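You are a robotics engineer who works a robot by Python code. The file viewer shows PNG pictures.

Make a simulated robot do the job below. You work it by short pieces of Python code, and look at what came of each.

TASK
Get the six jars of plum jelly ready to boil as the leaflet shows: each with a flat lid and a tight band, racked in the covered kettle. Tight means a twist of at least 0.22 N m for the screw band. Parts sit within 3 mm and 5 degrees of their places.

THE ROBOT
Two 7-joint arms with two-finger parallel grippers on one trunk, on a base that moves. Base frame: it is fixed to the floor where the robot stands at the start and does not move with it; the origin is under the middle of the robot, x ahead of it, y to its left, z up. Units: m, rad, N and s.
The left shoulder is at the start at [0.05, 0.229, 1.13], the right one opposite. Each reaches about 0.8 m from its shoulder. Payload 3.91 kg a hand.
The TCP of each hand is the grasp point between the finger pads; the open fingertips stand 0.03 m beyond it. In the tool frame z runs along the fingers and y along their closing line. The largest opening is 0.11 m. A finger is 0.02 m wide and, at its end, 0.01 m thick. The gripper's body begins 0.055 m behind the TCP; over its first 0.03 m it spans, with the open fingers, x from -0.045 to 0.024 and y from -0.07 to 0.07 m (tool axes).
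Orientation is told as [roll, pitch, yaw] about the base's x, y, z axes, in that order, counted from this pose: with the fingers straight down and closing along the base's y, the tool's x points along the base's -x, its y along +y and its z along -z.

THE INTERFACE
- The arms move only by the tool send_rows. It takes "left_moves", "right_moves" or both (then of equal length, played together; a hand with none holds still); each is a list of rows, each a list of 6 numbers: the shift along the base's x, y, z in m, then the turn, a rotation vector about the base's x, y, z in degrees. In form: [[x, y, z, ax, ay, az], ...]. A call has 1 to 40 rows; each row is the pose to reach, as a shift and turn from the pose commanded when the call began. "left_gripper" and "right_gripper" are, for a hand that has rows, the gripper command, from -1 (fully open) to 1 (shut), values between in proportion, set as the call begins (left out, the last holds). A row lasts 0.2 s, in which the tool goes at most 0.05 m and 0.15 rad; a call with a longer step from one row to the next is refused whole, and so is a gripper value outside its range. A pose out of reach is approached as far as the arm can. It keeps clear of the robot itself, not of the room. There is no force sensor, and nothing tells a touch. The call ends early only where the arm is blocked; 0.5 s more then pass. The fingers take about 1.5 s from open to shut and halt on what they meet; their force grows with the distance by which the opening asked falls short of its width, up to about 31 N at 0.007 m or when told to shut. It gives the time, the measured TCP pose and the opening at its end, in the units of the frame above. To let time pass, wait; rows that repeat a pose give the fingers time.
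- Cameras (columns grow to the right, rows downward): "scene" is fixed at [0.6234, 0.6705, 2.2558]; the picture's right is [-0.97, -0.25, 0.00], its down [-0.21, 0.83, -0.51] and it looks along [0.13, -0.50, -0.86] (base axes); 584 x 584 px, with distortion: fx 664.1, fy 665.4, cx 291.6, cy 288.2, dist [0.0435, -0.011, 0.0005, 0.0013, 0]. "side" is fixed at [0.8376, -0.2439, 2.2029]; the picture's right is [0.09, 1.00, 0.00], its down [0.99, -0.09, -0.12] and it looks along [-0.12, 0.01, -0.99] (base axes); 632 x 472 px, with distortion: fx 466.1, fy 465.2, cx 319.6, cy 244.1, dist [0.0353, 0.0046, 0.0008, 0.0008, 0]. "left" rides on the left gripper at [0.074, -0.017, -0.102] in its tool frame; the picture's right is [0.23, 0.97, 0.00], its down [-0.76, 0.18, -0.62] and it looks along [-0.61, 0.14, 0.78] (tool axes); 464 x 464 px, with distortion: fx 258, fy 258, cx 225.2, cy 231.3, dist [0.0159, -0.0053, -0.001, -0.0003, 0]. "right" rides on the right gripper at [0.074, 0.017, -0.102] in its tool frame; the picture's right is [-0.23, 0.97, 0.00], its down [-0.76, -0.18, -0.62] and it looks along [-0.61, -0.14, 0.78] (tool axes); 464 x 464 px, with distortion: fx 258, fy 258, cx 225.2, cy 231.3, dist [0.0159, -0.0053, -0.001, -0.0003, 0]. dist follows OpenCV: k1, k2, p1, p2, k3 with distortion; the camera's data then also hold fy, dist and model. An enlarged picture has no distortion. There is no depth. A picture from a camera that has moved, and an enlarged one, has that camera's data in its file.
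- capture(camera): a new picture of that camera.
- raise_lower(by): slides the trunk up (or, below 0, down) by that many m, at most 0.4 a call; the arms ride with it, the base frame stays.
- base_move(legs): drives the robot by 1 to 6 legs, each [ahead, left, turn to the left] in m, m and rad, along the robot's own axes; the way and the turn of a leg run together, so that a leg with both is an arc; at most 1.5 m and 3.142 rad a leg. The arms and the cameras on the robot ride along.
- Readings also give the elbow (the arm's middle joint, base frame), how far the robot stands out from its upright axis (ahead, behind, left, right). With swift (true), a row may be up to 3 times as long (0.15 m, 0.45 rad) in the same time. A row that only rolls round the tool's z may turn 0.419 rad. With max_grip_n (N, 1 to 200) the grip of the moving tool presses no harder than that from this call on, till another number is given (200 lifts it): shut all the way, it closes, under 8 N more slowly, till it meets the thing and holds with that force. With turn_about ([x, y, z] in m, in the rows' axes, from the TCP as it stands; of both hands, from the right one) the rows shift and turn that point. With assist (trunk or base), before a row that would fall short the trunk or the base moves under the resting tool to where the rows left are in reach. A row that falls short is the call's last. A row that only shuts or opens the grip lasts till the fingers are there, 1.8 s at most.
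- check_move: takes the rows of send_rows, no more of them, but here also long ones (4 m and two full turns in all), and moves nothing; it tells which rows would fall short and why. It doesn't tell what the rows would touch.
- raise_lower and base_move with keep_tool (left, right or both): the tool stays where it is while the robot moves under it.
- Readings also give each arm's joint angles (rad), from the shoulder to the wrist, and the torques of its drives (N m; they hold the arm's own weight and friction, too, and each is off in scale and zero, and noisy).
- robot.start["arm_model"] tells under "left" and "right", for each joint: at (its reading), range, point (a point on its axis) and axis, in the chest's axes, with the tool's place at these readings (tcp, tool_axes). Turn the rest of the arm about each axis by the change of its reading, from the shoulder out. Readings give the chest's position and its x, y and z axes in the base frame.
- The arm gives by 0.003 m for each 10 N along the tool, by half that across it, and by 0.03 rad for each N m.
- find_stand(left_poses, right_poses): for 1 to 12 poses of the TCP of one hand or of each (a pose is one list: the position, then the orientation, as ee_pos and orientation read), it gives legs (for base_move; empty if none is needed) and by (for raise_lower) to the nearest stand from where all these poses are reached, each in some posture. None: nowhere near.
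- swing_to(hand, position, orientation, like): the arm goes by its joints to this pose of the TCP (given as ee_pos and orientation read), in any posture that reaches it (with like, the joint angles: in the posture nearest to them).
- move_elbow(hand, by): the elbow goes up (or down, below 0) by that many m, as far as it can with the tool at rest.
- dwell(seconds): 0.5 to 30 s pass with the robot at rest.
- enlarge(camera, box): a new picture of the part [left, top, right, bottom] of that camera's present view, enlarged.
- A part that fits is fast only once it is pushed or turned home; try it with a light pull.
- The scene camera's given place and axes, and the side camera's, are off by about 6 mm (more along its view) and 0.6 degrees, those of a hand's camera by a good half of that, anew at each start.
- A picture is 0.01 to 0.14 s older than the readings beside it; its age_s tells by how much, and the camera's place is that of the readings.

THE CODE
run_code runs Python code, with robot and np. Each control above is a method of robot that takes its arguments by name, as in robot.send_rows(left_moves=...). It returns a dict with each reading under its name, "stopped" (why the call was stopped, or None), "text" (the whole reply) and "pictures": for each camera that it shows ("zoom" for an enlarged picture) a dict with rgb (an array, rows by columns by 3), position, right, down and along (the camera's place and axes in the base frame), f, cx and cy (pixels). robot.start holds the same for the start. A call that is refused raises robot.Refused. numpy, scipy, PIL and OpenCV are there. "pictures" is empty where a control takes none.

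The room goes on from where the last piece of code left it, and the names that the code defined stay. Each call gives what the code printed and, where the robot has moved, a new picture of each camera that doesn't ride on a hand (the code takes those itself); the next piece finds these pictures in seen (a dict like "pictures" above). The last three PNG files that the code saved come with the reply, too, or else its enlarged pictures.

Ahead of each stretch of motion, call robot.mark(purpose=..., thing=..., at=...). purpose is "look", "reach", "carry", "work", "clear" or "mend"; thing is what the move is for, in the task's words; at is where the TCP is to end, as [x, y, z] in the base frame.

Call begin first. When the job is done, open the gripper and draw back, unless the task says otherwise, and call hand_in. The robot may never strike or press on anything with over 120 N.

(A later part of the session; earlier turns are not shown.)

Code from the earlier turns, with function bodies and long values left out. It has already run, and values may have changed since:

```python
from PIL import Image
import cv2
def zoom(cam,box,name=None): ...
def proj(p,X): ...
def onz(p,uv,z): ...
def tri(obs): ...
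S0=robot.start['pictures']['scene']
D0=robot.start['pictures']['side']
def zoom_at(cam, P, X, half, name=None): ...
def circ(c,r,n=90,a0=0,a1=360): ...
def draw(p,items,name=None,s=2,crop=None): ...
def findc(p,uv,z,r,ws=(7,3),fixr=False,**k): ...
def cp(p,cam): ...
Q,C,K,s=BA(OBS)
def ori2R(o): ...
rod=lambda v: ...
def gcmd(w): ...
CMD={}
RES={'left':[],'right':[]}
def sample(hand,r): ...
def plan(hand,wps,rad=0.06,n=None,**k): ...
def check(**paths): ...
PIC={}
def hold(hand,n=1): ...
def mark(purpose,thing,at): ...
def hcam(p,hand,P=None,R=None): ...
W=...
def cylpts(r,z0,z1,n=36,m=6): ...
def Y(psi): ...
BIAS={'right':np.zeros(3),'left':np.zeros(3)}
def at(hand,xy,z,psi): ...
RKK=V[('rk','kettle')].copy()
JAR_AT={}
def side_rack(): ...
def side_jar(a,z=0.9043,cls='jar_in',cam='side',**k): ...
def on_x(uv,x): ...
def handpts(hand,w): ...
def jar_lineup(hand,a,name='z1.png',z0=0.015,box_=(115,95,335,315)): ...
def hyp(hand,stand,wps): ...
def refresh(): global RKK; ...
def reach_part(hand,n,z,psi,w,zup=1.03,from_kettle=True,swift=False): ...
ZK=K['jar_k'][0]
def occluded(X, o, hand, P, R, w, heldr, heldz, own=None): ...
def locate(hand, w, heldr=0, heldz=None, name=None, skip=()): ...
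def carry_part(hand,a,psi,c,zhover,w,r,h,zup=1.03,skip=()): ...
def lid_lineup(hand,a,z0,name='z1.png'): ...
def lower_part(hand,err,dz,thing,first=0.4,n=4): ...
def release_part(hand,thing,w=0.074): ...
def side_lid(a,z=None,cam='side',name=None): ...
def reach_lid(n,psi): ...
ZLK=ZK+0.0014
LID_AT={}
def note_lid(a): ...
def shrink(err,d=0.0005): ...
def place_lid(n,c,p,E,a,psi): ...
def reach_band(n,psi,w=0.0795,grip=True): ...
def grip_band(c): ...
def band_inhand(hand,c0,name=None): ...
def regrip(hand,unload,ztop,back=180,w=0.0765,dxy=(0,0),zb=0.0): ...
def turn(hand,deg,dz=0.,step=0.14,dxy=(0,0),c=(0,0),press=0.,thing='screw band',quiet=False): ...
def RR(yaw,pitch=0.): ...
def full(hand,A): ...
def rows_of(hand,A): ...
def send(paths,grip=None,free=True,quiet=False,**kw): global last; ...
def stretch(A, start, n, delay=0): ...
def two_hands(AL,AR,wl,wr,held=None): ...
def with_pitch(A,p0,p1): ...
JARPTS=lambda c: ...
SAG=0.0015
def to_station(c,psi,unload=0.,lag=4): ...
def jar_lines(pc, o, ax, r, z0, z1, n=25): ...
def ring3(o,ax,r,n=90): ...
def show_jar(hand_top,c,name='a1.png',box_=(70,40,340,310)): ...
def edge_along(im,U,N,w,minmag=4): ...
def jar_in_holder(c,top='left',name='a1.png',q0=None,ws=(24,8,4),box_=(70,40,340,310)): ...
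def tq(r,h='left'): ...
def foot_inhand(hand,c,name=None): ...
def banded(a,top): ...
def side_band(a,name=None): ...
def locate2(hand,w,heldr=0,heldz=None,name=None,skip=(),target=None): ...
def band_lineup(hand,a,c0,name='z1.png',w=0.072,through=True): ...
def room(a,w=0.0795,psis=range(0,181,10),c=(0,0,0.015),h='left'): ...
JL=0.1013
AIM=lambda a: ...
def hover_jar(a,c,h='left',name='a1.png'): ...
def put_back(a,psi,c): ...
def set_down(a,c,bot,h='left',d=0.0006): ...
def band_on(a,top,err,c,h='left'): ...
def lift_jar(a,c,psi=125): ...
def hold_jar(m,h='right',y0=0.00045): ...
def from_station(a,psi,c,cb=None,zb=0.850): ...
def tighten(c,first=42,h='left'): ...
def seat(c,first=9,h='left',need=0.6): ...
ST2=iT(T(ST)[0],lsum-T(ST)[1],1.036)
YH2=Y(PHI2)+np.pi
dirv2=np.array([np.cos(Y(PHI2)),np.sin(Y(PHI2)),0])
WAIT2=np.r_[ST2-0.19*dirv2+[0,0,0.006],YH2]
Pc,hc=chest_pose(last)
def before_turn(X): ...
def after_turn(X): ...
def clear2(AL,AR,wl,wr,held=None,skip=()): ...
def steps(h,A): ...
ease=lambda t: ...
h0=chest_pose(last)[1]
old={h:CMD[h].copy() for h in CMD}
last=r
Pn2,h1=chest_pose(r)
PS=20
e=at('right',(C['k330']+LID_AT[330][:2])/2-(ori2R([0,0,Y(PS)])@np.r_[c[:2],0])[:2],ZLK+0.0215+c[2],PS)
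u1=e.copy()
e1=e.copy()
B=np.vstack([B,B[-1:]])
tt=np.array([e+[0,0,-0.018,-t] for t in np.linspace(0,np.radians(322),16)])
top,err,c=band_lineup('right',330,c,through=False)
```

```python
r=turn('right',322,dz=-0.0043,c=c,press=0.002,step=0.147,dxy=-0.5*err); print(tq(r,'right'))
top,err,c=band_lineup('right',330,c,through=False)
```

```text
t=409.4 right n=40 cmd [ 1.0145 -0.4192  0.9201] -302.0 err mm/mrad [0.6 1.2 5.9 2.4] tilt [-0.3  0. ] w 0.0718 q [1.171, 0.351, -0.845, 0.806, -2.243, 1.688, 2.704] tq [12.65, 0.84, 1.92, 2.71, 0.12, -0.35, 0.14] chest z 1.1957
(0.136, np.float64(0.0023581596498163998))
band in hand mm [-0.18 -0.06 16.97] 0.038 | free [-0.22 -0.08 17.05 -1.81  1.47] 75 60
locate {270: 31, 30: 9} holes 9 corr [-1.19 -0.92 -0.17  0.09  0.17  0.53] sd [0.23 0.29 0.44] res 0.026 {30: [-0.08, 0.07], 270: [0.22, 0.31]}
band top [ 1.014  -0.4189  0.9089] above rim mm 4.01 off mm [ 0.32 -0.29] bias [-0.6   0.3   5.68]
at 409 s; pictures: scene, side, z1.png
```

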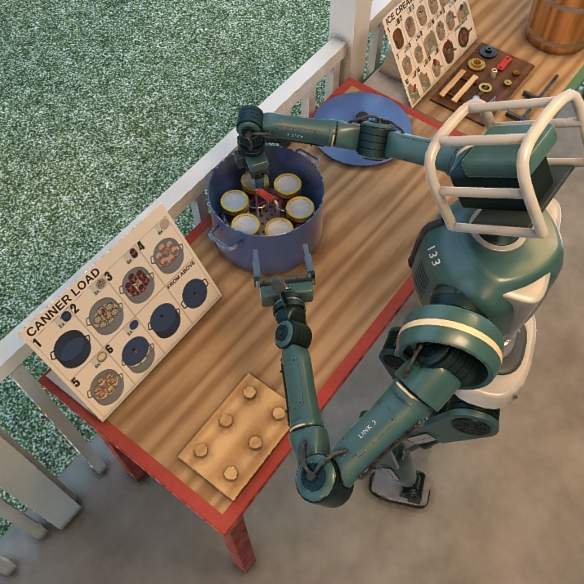

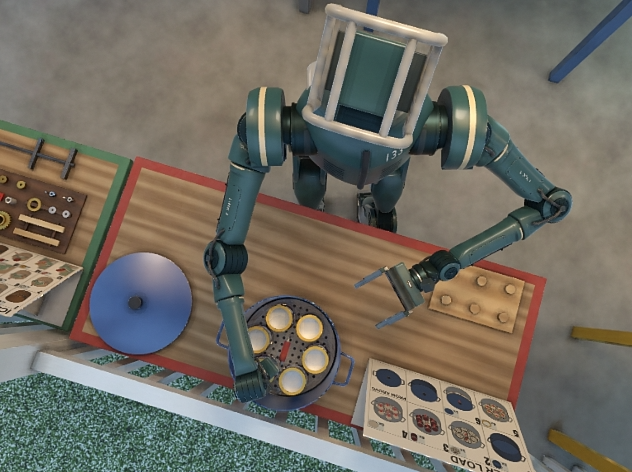

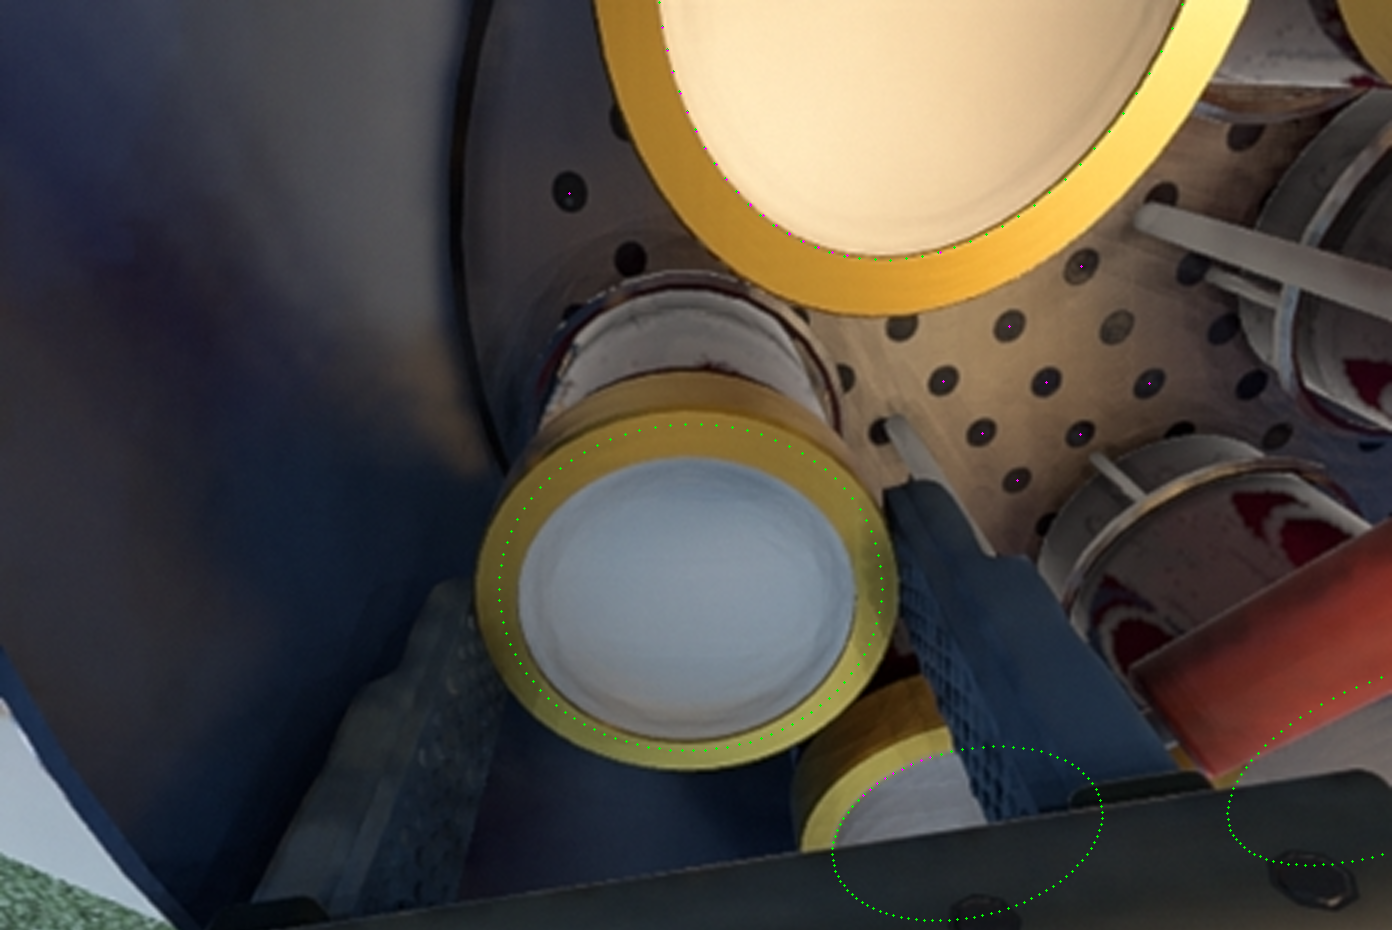

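```python
BIAS['right']=np.array([-0.0008,0.0005,0.0018]); BIAS['left']=np.zeros(3); W['jars'].pop(JAR_AT[330],None)
psi=-135; s0=CMD['right'].copy(); e=np.r_[ST2[:2]-(ori2R([0,0,Y(psi)])@np.r_[c[:2],0])[:2]-BIAS['right'][:2],1.09+c[2]+SAG-BIAS['right'][2],Y(psi)]; dy=e[3]-s0[3]
w1=s0.copy(); w1[2]=0.978; w2=s0.copy(); w2[2]=e[2]-0.004; L=np.linalg.norm((e-s0)[:2]); w2[3]+=dy*0.115/(0.115+L)
B=plan('right',[w1,w2,e],rad=[0.01,0.04],v0=0.1,v1=0.15,w=0.147)
g=np.r_[ST2,YH2]; m_=np.r_[ST2-0.10*dirv2,YH2]; m_[2]=g[2]+0.002; A=plan('left',[m_,g],rad=0.05,v=0.035,v0=0.15,v1=0.08); n=len(B)+4
A=np.vstack([np.tile(CMD['left'],(max(n-len(A),0),1)),A,A[-1:]])
print(len(A),len(B),np.degrees(dy),clear2(A,B,0.10,0.072,('right',JARPTS(c)))); print(check(left=A,right=B)); print(np.round(B[:8],3))
```

```text
30 25 167.00000000000006 {'hands': (0.0193, 29), 'held-hand': (0.0155, 29), ('right', 'kettle'): (0.004, 0), ('right', 'rack handle'): (0.0053, 0), ('right', 'jar1'): (0.0254, 0), ('held', 'table'): (0.0133, 0), ('held', 'kettle'): (0.0185, 0), ('held', 'rack handle'): (0.0194, 1), ('held', 'jar1'): (0.0132, 0), ('held', 'jar3'): (0.0155, 0), ('left', 'kettle'): (0.023, 28)}
every row is in reach
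[[ 1.014 -0.419  0.931 -5.668]
 [ 1.014 -0.419  0.956 -5.668]
 [ 1.014 -0.419  0.986 -5.592]
 [ 1.014 -0.419  1.    -5.45 ]
 [ 1.014 -0.419  1.015 -5.309]
 [ 1.014 -0.419  1.03  -5.168]
 [ 1.014 -0.419  1.044 -5.027]
 [ 1.014 -0.419  1.059 -4.886]]
at 409 s; pictures: scene, side
```

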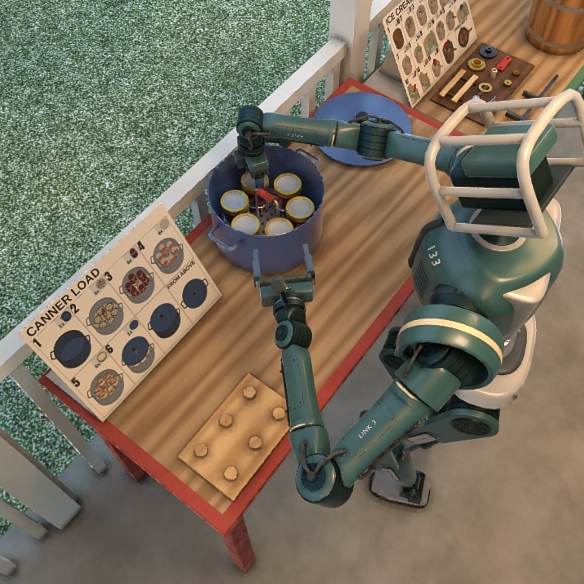

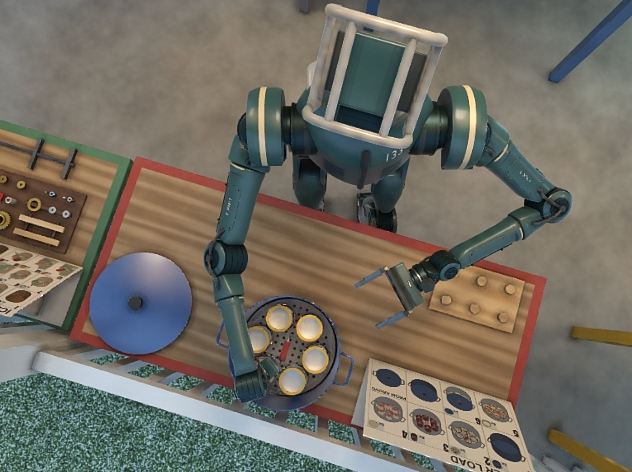

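```python
mark('carry','jar of plum jelly',e); r=send({'left':A,'right':B}); print(r['left_elbow'],r['right_elbow'])
xt,c=band_inhand('right',c); BX2=(110,40,380,310); m,q=jar_in_holder(c,top='right',ws=(24,8,4),box_=BX2)
```

```text
t=415.7 left n=30 cmd [ 0.9269 -0.281   1.036 ] 135.0 err mm/mrad [ 0.2 -1.1  1.9 -2.3] tilt [-0.5  0.8] w 0.1001 q [0.888, 0.302, -1.187, 1.6, -2.454, 0.138, 0.232] tq [13.95, -1.16, 6.18, 4.6, -0.01, -0.97, 0.11] chest z 1.1952
t=415.7 right n=30 cmd [ 0.9279 -0.2815  1.1067] -135.0 err mm/mrad [-0.2  0.   1.6 -1. ] tilt [-2.9  2.8] w 0.0718 q [1.688, 0.468, -1.417, 1.395, -1.503, 1.794, 0.461] tq [16.57, 0.69, 5.37, -0.3, 0.05, -0.02, 0.01] chest z 1.1952
[0.7382, 0.1696, 1.0075] [0.7187, -0.4894, 1.2341]
band in hand mm [-0.15 -0.11 17.01] 0.036 | free [-0.07 -0.08 16.84  3.07 -0.96] 75 60
edges [0, 14, 22, 13, 15] corr mm/mrad [-0.56 -1.23  2.02 16.86 30.31] med 0.4 | top [52.79 -1.77  1.57] axis [-999.3   19.6   31.7]
jar at the holder's pads mm [ 0.   -0.73  3.24]
at 416 s; pictures: scene, side, a1.png
```

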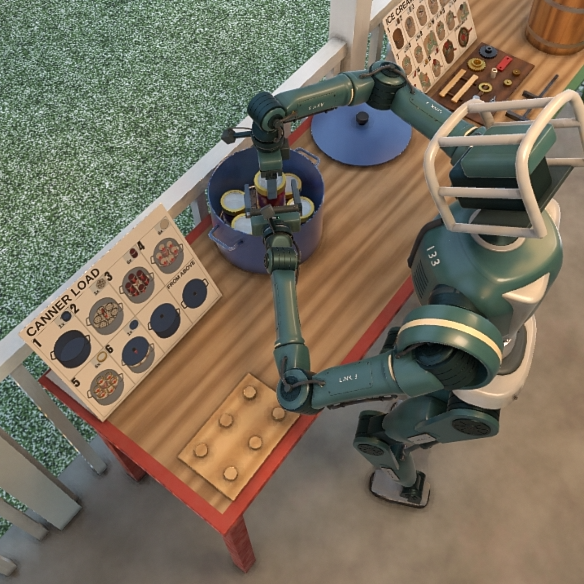

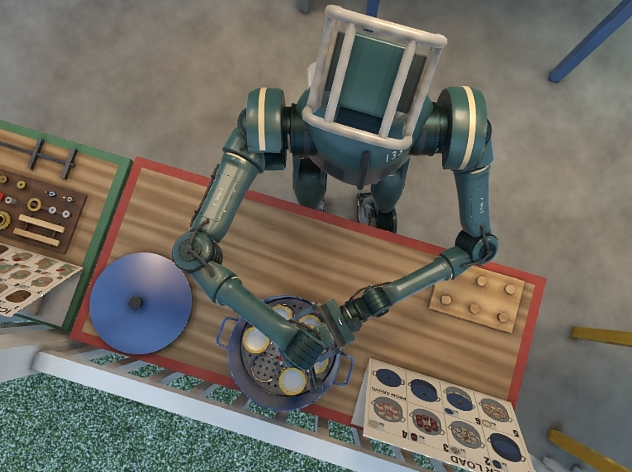

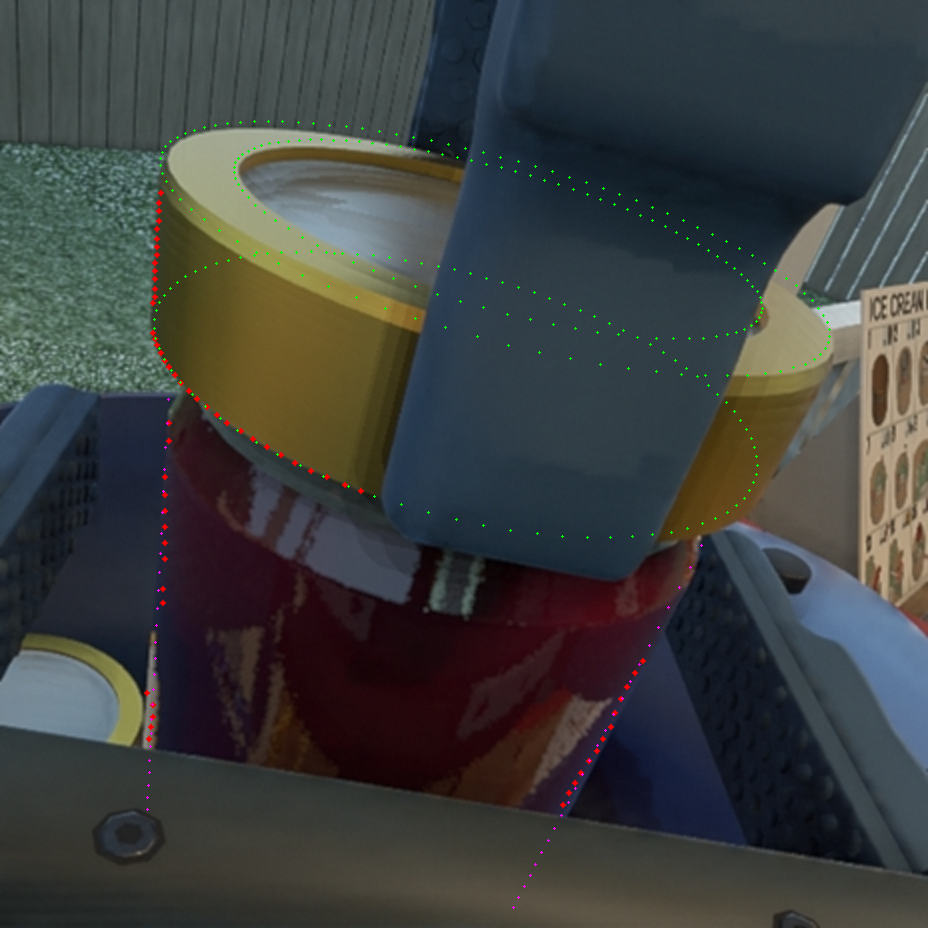

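```python
hold_jar(m,h='left',y0=-0.00045); tot=seat(c,first=50,h='right'); print(last['left_joint angles'],last['left_joint torques'])
xt,c=band_inhand('right',c); PIC['left']=sample('left',last); m,q=jar_in_holder(c,top='right',q0=q[:3],ws=(12,6,4),box_=BX2)
print({k:float(v) for k,v in room(330,w=0.0775,c=c,psis=range(-220,-10,10),h='right').items()})
```

```text
holder 0.0671
50 torque 0.456 yaw err mrad 11.3 est 0.39 q7 1.325 0.0671 0.0718
55 torque 1.056 yaw err mrad 27.6 est 0.98 q7 1.395 0.0676 0.0718
[0.935, 0.323, -1.244, 1.592, -2.409, 0.099, 0.239] [15.0, -1.33, 7.27, 4.44, -0.03, -0.85, 0.08]
band in hand mm [-0.96  0.04 16.83] 0.059 | free [-1.09 -0.03 17.15 -5.42  8.39] 75 60
edges [14, 0, 35, 18, 8] corr mm/mrad [ 1.32 -0.16 -0.33  0.12 50.58] med 0.44 | top [54.83 -1.28 -2.47] axis [-998.5    1.    55.4]
jar at the holder's pads mm [ 0.   -1.23  0.57]
{-220: 2.8, -210: 6.5, -200: 1.7, -190: -0.1, -180: 0.8, -170: -0.3, -160: 0.4, -150: 1.2, -140: 0.2, -130: 0.2, -120: 1.2, -110: 0.5, -100: 0.8, -90: 2.2, -80: 1.7, -70: 0.6, -60: 1.4, -50: 0.2, -40: 1.6, -30: 5.0, -20: 0.8}
at 420 s; pictures: scene, side, a1.png
```

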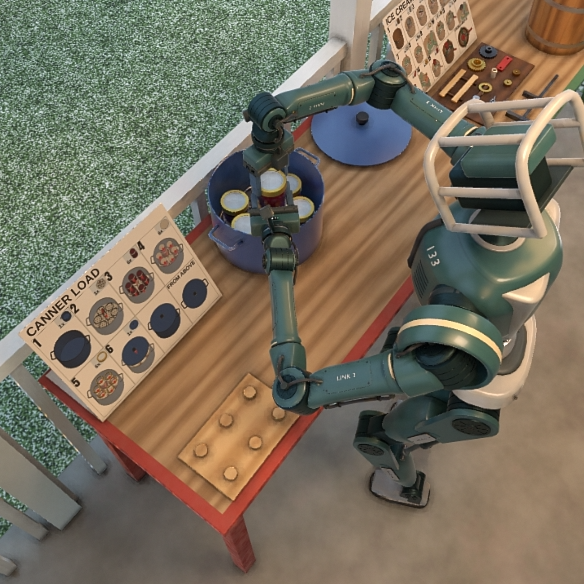

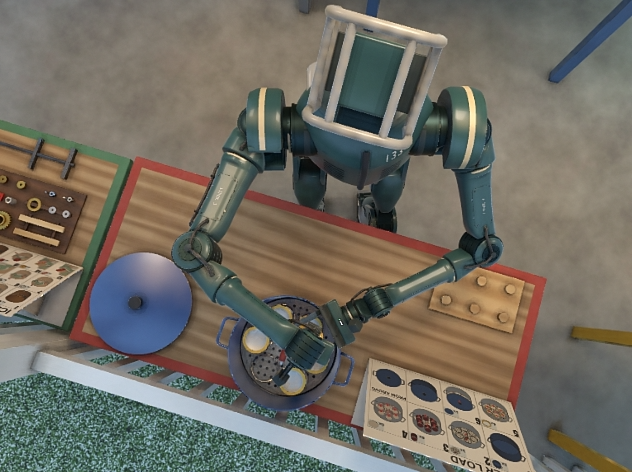

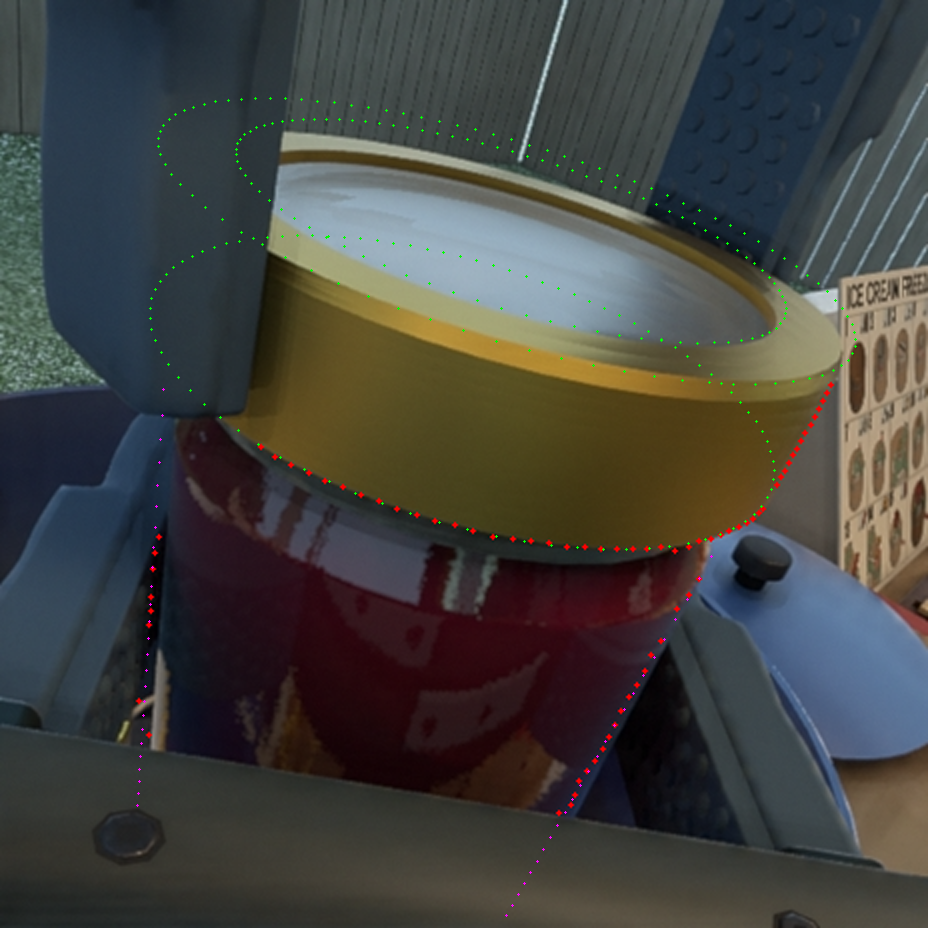

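```python
kn=np.r_[C['cover'],0.84]; PK={}
pl=hcam(PIC['left'][2],'left'); uv=proj(pl,kn)[0]; print(uv); p=zoom('left',[int(uv[0]-39),int(uv[1]-39),int(uv[0]+39),int(uv[1]+39)],'a1.png'); PK['left']=hcam(p,'left')
PK['scene']=cp(zoom_at('scene',S0,kn,0.05,'a2.png'),'s'); PK['side']=cp(zoom_at('side',D0,kn,0.05,'a3.png'),'d')
psi=-31; s0=CMD['right'].copy(); off=ori2R([0,0,Y(psi)])@np.r_[c[:2],0]
e=at('right',AIM(330)-off[:2],0.850+JL+c[2]+0.0008,psi); dy=e[3]-s0[3]; L=np.linalg.norm((e-s0)[:2])
w2=e.copy(); w2[2]=s0[2]-0.005; w2[3]=s0[3]+dy*L/(L+0.10); w1=e.copy(); w1[2]=0.995
B0=plan('right',[w2,w1,e],rad=[0.04,0.005],v0=0.15,v1=0.06,w=0.147); B0=np.vstack([B0,B0[-1:]])
A=plan('left',[m_,WAIT2],rad=0.05,v0=0.25,v1=0.15)
for dl in range(3):
    B=np.vstack([np.tile(s0,(dl,1)),B0]); cl=clear2(A,B,0.10,0.072,('right',JARPTS(c))); print(dl,len(B),cl)
    if cl['held-hand'][0]>0.011: break
print(check(left=A,right=B))
```

```text
[329.86   206.6047]
0 24 {'hands': (0.0302, 0), 'held-hand': (0.0155, 0), ('left', 'kettle'): (0.0272, 0), ('held', 'kettle'): (0.0189, 20), ('held', 'rack handle'): (0.0189, 22), ('held', 'jar1'): (0.0157, 23), ('held', 'jar3'): (0.0167, 17), ('right', 'jar1'): (0.0283, 22), ('right', 'jar3'): (0.0284, 22)}
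every row is in reach
at 420 s; pictures: scene, side, a1.png, a2.png, a3.png
```

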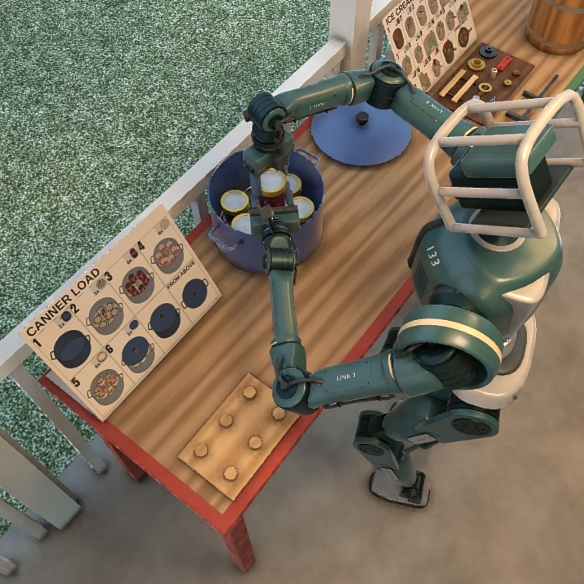

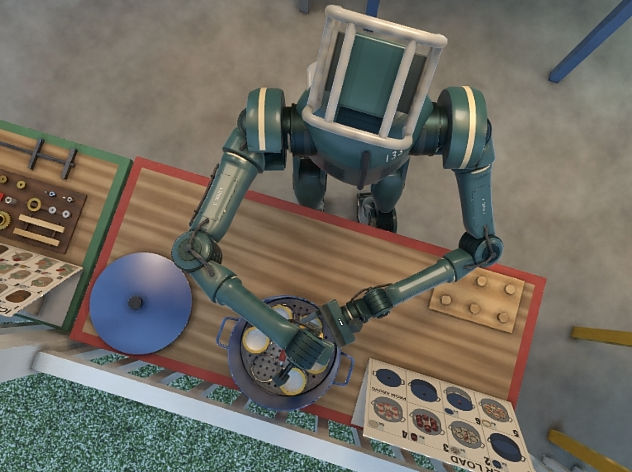

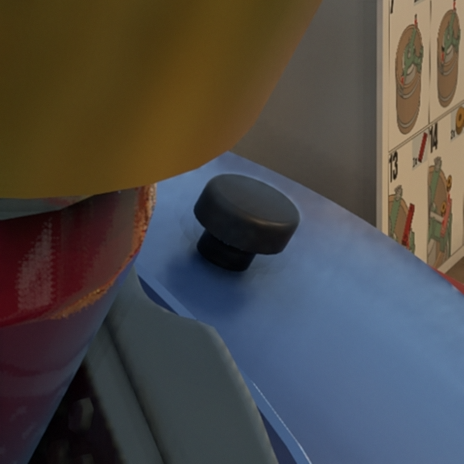

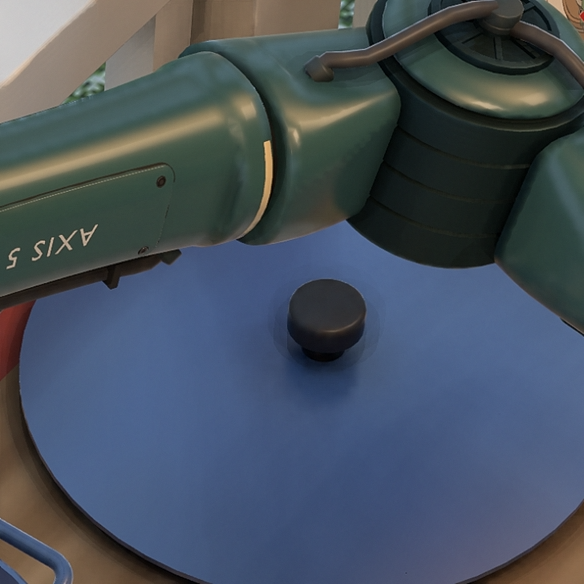

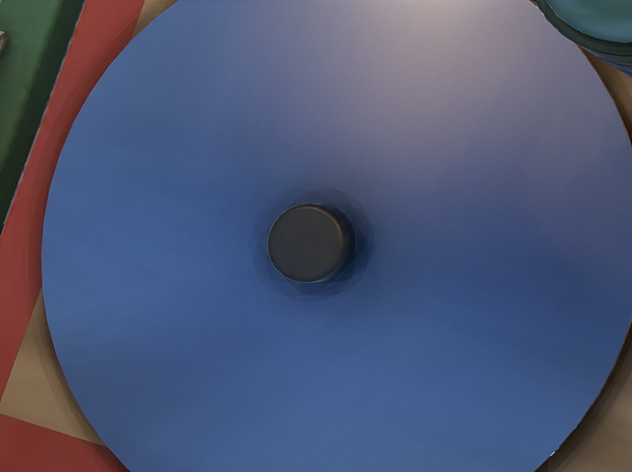

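```python
mark('clear','jar of plum jelly',WAIT2); r=send({'left':hold('left')},grip={'left':gcmd(0.10)},free=False,quiet=True); print(r['left_width'],r['right_width']); assert r['left_width']>0.095 and r['right_width']>0.069
mark('carry','jar of plum jelly',e); r=send({'left':A,'right':B})
c,fb,bot,top=hover_jar(330,c,h='right')
```

```text
0.1001 0.0718
t=425.4 left n=24 cmd [ 0.8549 -0.1051  1.042 ] 135.0 err mm/mrad [-0.4 -0.7  1.2 -4.3] tilt [2.9 2.9] w 0.1001 q [0.74, 0.937, -1.155, 2.131, -2.316, 0.007, 0.206] tq [9.83, 3.6, 5.79, 4.14, 0.03, -0.95, 0.06] chest z 1.1952
t=425.4 right n=24 cmd [ 1.0132 -0.4185  0.9671] -31.0 err mm/mrad [-0.   0.9  1.9 -3.2] tilt [-2.1 -0.3] w 0.0718 q [1.482, 0.475, -1.508, 0.878, -1.648, 1.538, -1.894] tq [19.2, 0.75, 4.2, 0.84, 0.09, 0.11, 0.07] chest z 1.1952
band in hand mm [-1.06 -0.03 16.79] 0.051 | free [-1.23 -0.09 17.18 -6.54  6.99] 75 60
foot in hand [ -2.6    0.44 116.09] 69 0.049
locate {270: 95, 210: 8, 30: 60} holes 8 corr [-1.11 -0.06 -2.23  0.69  0.13  0.29] sd [0.25 0.24 0.35] res 0.066 {30: [-0.53, -0.24], 270: [0.4, 0.5], 210: [0.36, -0.26]}
foot [ 1.014  -0.4197  0.8487] off aim mm [ 1.   -0.94] off ring [ 0.73 -0.55] top off aim [-0.31  0.17] bias [-1.11  0.82 -0.38]
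at 425 s; pictures: scene, side, a2.png, a1.png
```

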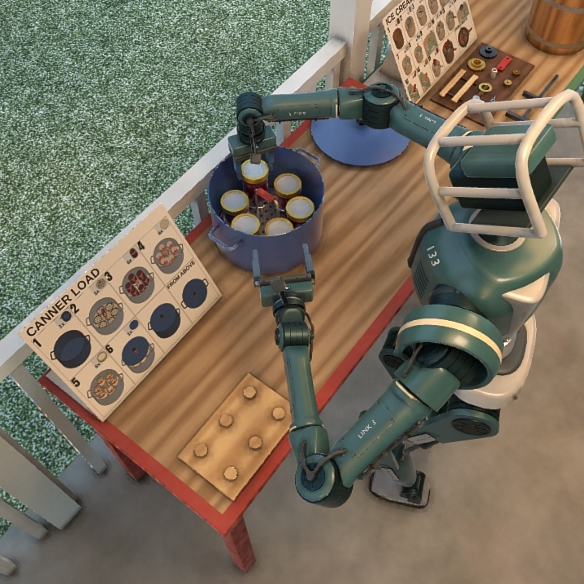

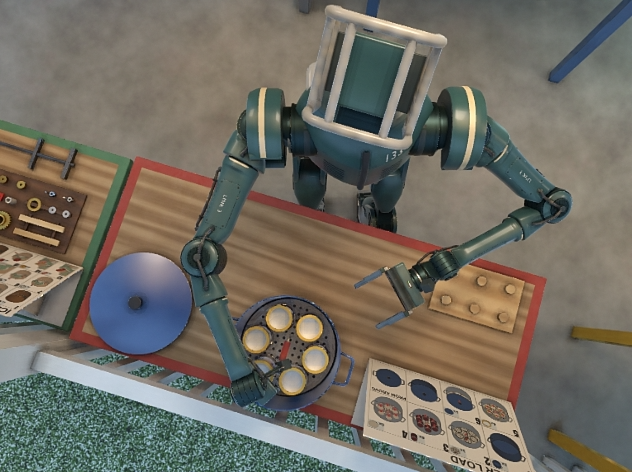

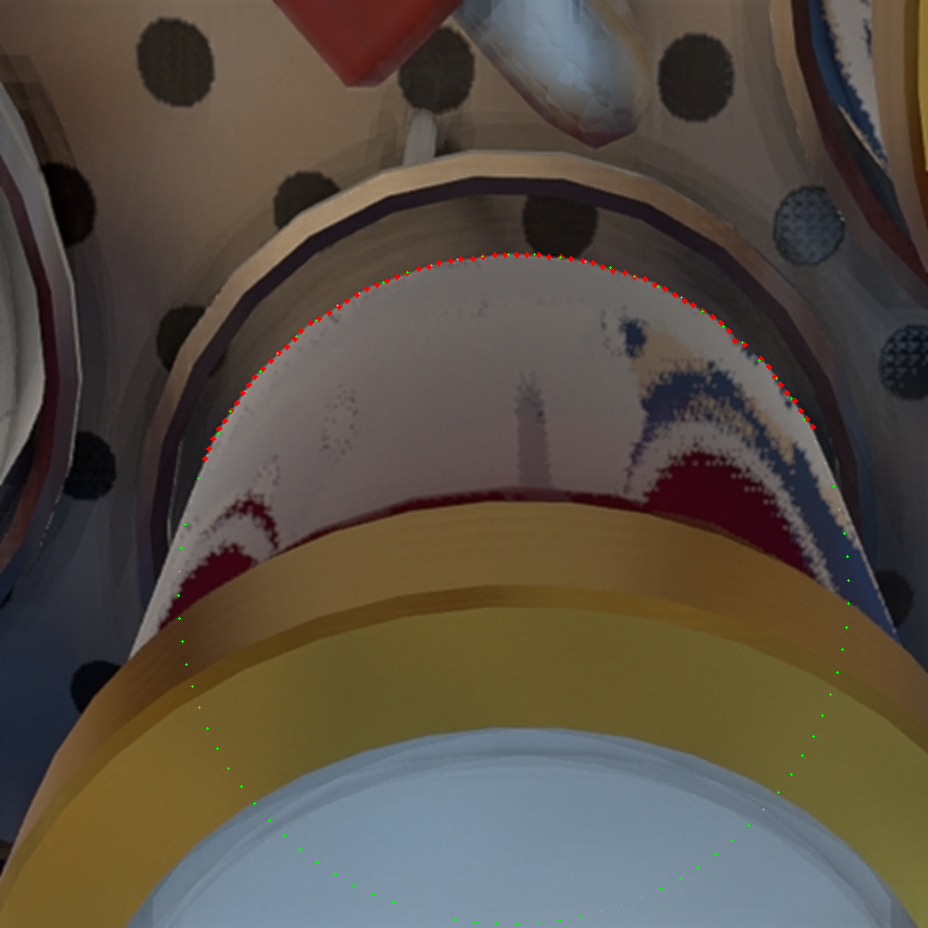

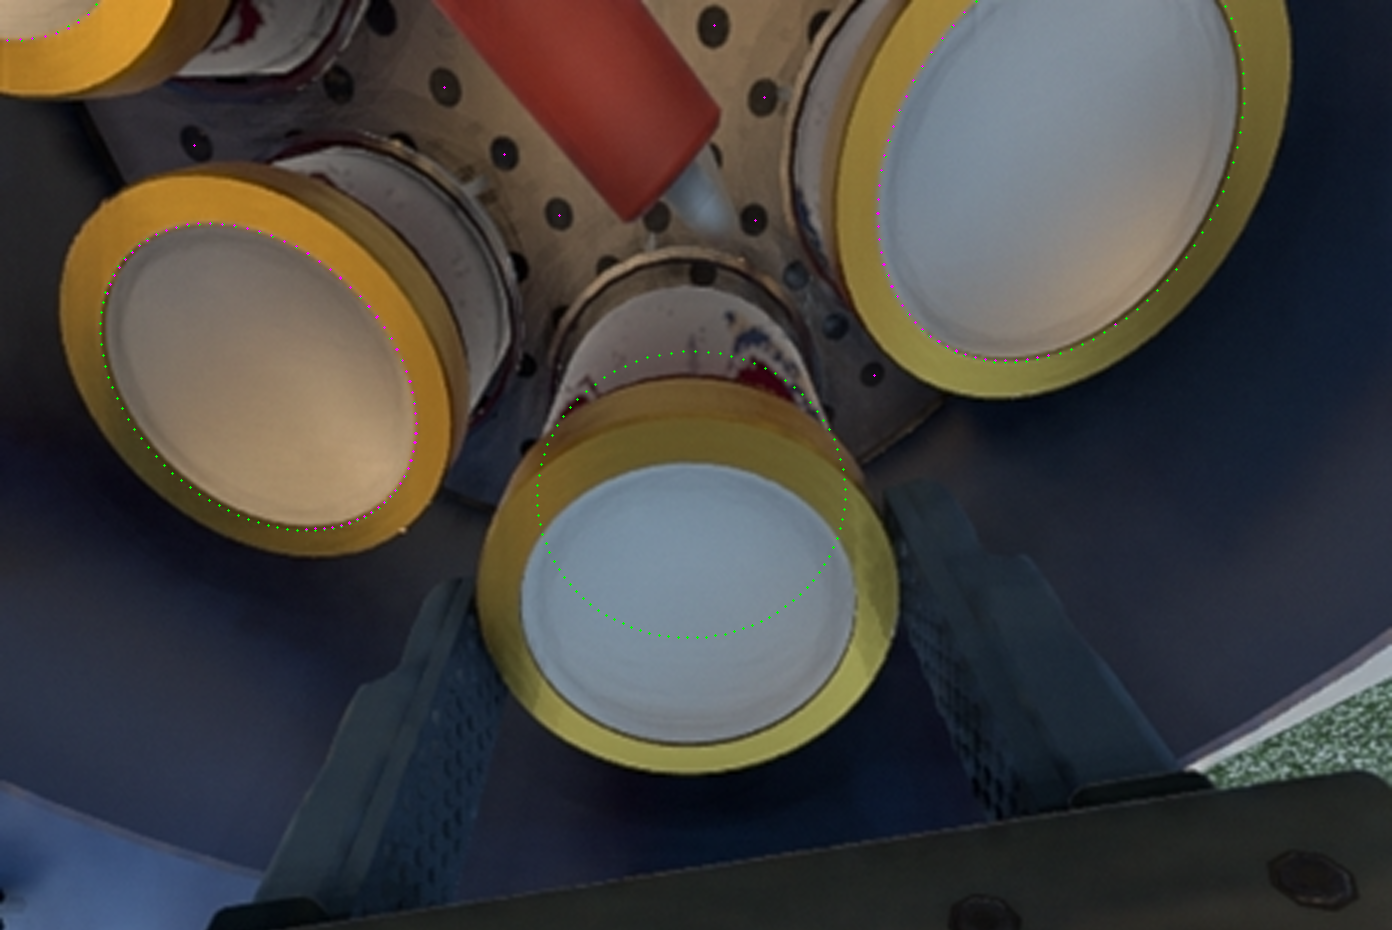

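```python
c,top=set_down(330,c,np.r_[AIM(330)+[0.0003,-0.0002],0.8496],h='right',d=0)
```

```text
t=427.0 right n=6 cmd [ 1.0129 -0.4183  0.9232] -31.0 err mm/mrad [-0.5  0.3  1.7 -3.3] tilt [-2.7  1.6] w 0.0718 q [1.414, 0.452, -1.522, 0.831, -1.665, 1.464, -1.916] tq [16.84, 0.22, 3.36, 0.38, 0.1, -0.08, -0.04] chest z 1.1953
band in hand mm [-1.17 -0.05 16.99] 0.056 | free [-1.27 -0.1  17.23 -3.82  7.85] 75 60
locate {270: 61, 30: 49} holes 3 corr [-0.27 -0.37 -0.06  0.49  0.13  0.21] sd [0.25 0.24 0.42] res 0.036 {30: [-0.3, -0.08], 270: [0.3, 0.44]}
top [ 1.0128 -0.4193  0.9079] above rim 3.08 off ring [-0.51 -0.24] off aim [-0.24 -0.63] foot off aim [ 0.82 -1.72]
at 427 s; pictures: scene, side, a1.png
```

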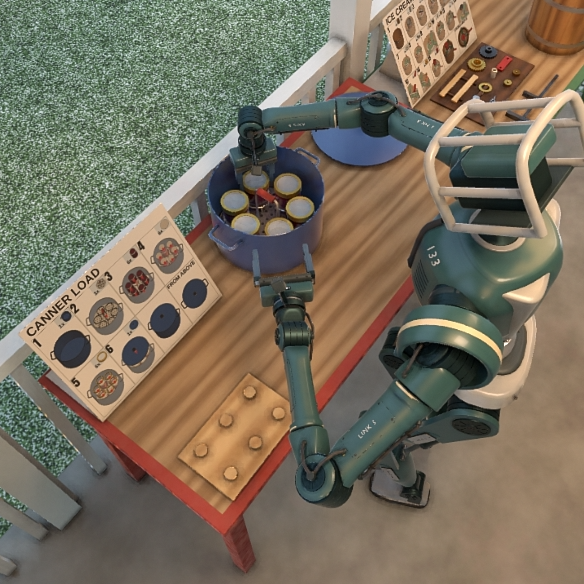

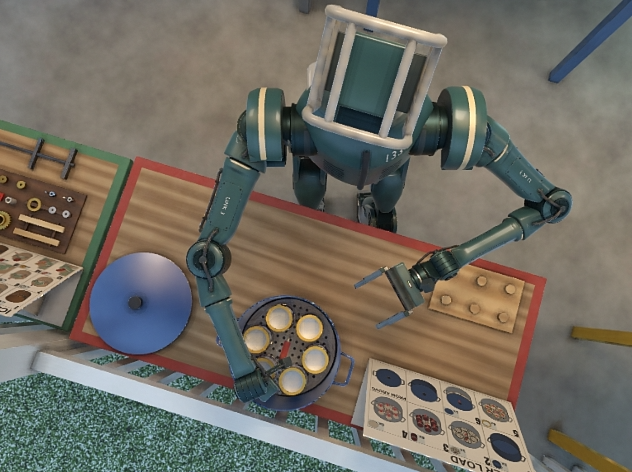

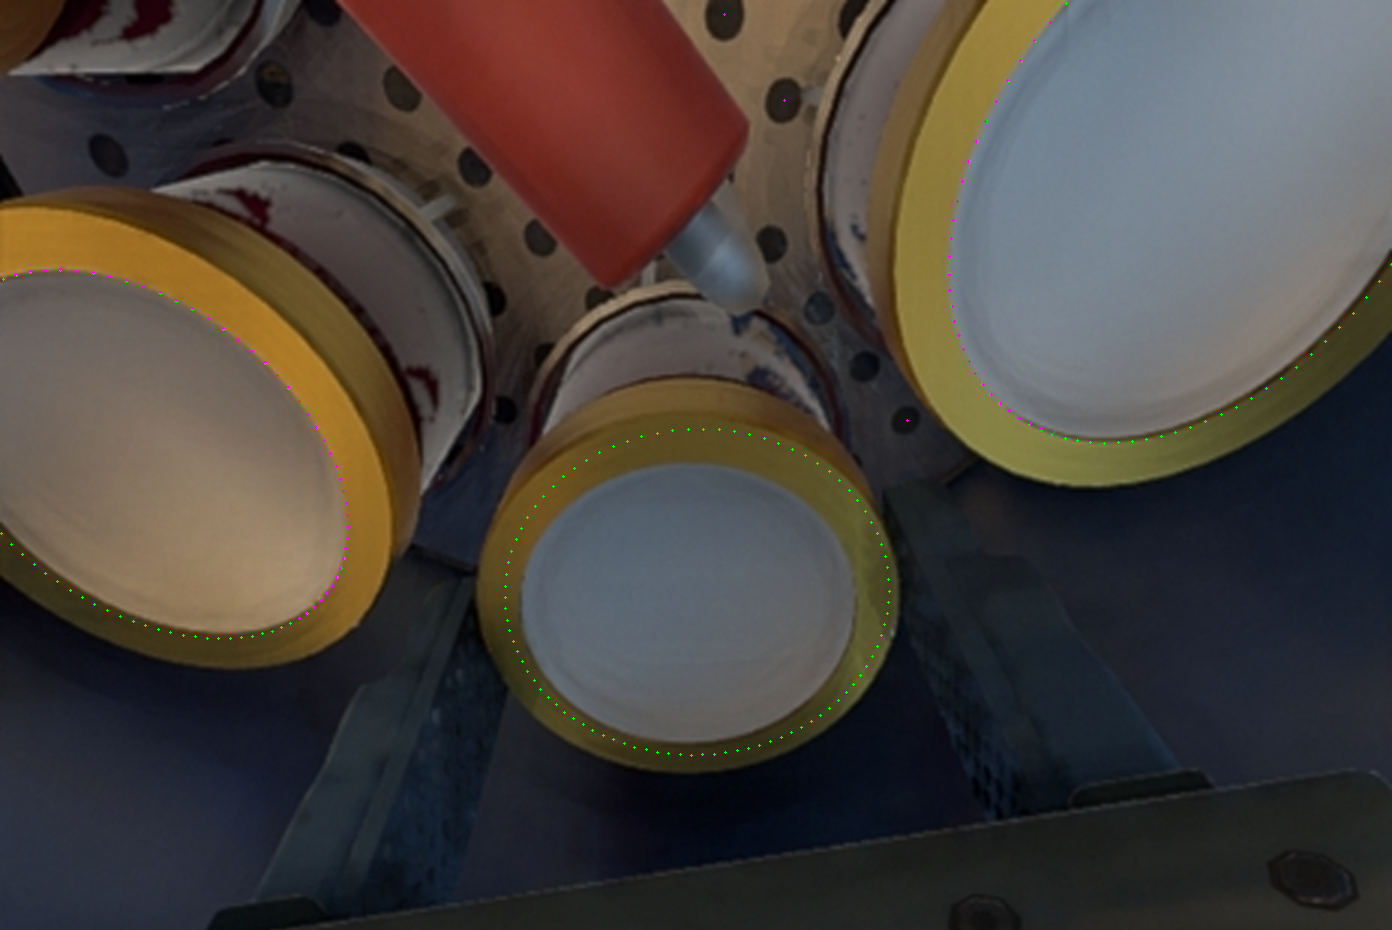

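```python
banded(330,top)
def side_kettle(cam='side',name=None):
    P0,ck={'side':(D0,'d'),'scene':(S0,'s')}[cam]; k3=np.r_[C['kettle'],0.9684]; p=zoom_at(cam,P0,k3,0.17); pc=cp(p,ck); out=[]
    for r_ in (0.1456,0.1426):
        cc,rr,E,q=findc(pc,k3,0.9684,r_,ws=(2.5,2),n=240,sign=0); out.append(cc); print('kettle',cam,cc,round(rr,4),len(E),np.round(q,4),np.round((cc[:2]-C['kettle'])*1000,2))
    if name: draw(pc,[np.atleast_2d(onz(pc,E,0.9684))],name)
    return out
side_kettle(name='a1.png'); side_rack(); [side_band(a) for a in (90,150,210,30)]; print((RKK[:2]-C['kettle'])*1000)
# knob: head radius, top and bottom; stem radius and foot
def knob_draw(q,name):
    ims=[]
    for k,pc in PK.items():
        o=np.array(q[:2]); its=[circ(np.r_[o,q[2]],q[4]-0.0015,40),circ(np.r_[o,q[3]],q[4],40),circ(np.r_[o,q[5]],q[6],30)]
        uv=proj(pc,np.r_[o,q[3]])[0]; h=int(0.035*pc['f']/np.linalg.norm(pc['position']-np.r_[o,q[3]])); im=draw(pc,its,None,s=4); x,y=(uv*4).astype(int)
        ims.append(cv2.resize(im[max(y-4*h,0):y+4*h,max(x-4*h,0):x+4*h],(560,560),interpolation=cv2.INTER_AREA))
    Image.fromarray(np.hstack(ims)).save(name)
X=tri([PK['left'],PK['scene'],PK['side']],[(250,199),(327,305),(307,244)]); print(X)
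```

```text
kettle side [ 0.9618 -0.3492  0.9684] 0.1459 183 [1.     0.0002] [ 0.24 -0.02]
kettle side [ 0.9617 -0.3491  0.9684] 0.1427 168 [1.     0.0002] [0.22 0.04]
rack moved mm/mrad [ 0.14 -0.18 -2.66] 19
band on 90 [ 0.9963 -0.273   0.9078] 120 [1.     0.0001] off ring mm [-0.06 -2.06] off stored [ 0.28 -0.1 ]
band on 150 [ 0.9109 -0.2803  0.9078] 120 [1. 0.] off ring mm [0.13 0.4 ] off stored [ 0.13 -0.02]
band on 210 [ 0.8763 -0.3599  0.9078] 120 [1. 0.] off ring mm [-0.2  -0.24] off stored [ 0.02 -0.01]
band on 30 [ 1.0459 -0.3395  0.9078] 120 [1.     0.0001] off ring mm [-1.68  0.6 ] off stored [ 0.15 -0.01]
[ 0.5337 -0.7838]
Traceback (most recent call last):
  File "code165", line 18, in <module>
    X=tri([PK['left'],PK['scene'],PK['side']],[(250,199),(327,305),(307,244)]); print(X)
TypeError: tri() takes 1 positional argument but 2 were given
at 427 s; pictures: a1.png
```

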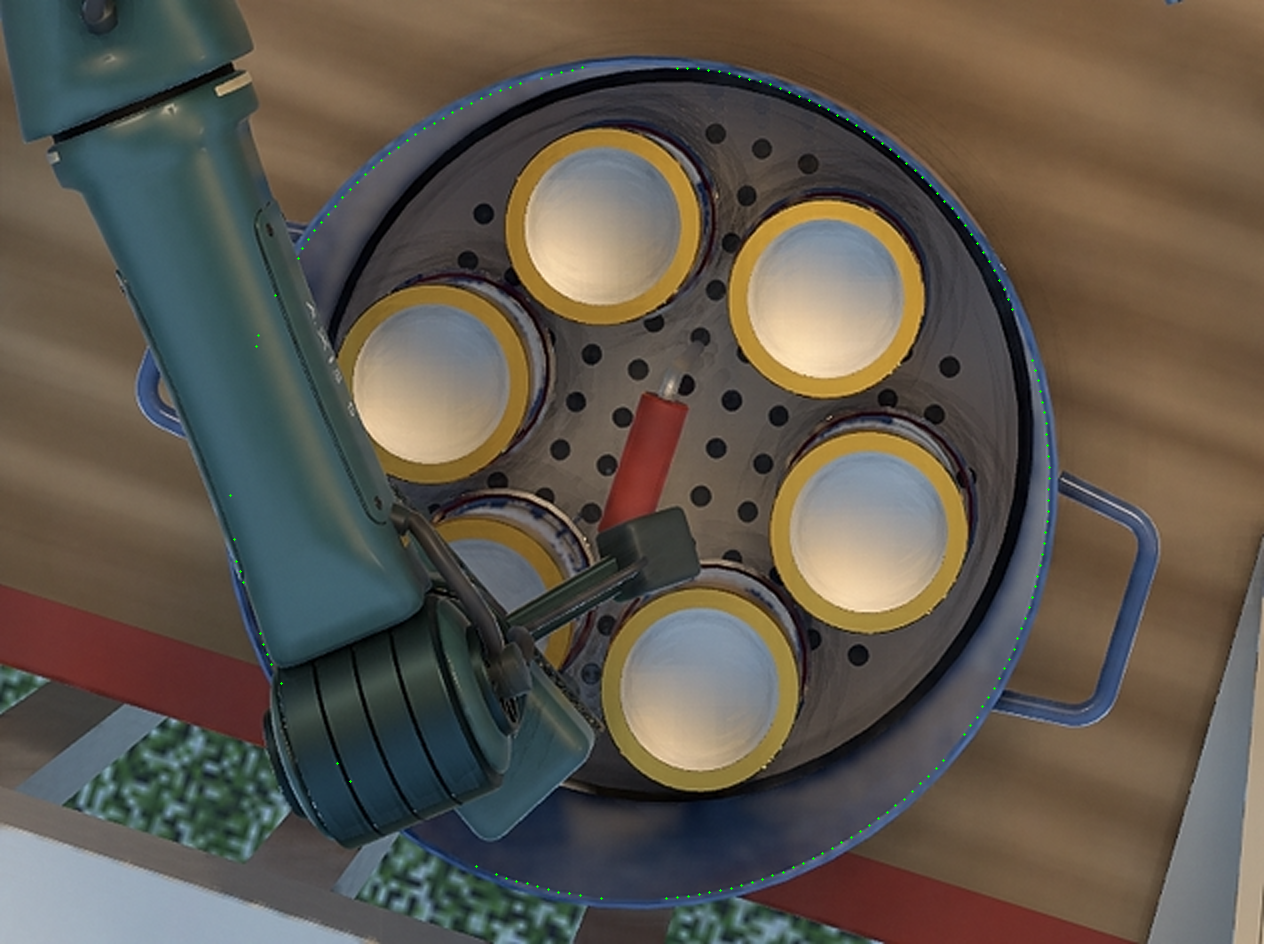

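```python
X=tri([(PK['left'],(250,199)),(PK['scene'],(327,305)),(PK['side'],(307,244))]); print(X)
X=X[0] if isinstance(X,tuple) else X
knob_draw([*X[:2],X[2],X[2]-0.013,0.019,X[2]-0.03,0.0105],'a1.png')
cv3=np.r_[C['cover'],0.8101]; pcs=[cp(zoom_at('side',D0,cv3,0.17),'d'),cp(zoom_at('scene',S0,cv3,0.17),'s')]
for pc in pcs: cc,rr,E,q=findc(pc,cv3,0.8101,0.1488,ws=(4,2.5),n=240,sign=-1,chan=[-1,0,1]); print(cc,rr,len(E),q)
```

```text
(array([ 0.793 , -0.7699,  0.8558]), array([0.0015, 0.001 , 0.0007]))
[ 0.7916 -0.7701  0.8101] 0.14880809121722857 240 (np.float64(1.0), np.float64(0.00013842275620829664))
[ 0.7916 -0.7699  0.8101] 0.1489020256996101 130 (np.float64(0.9923664122137404), np.float64(0.00020086107493562315))
at 427 s; pictures: a1.png
```

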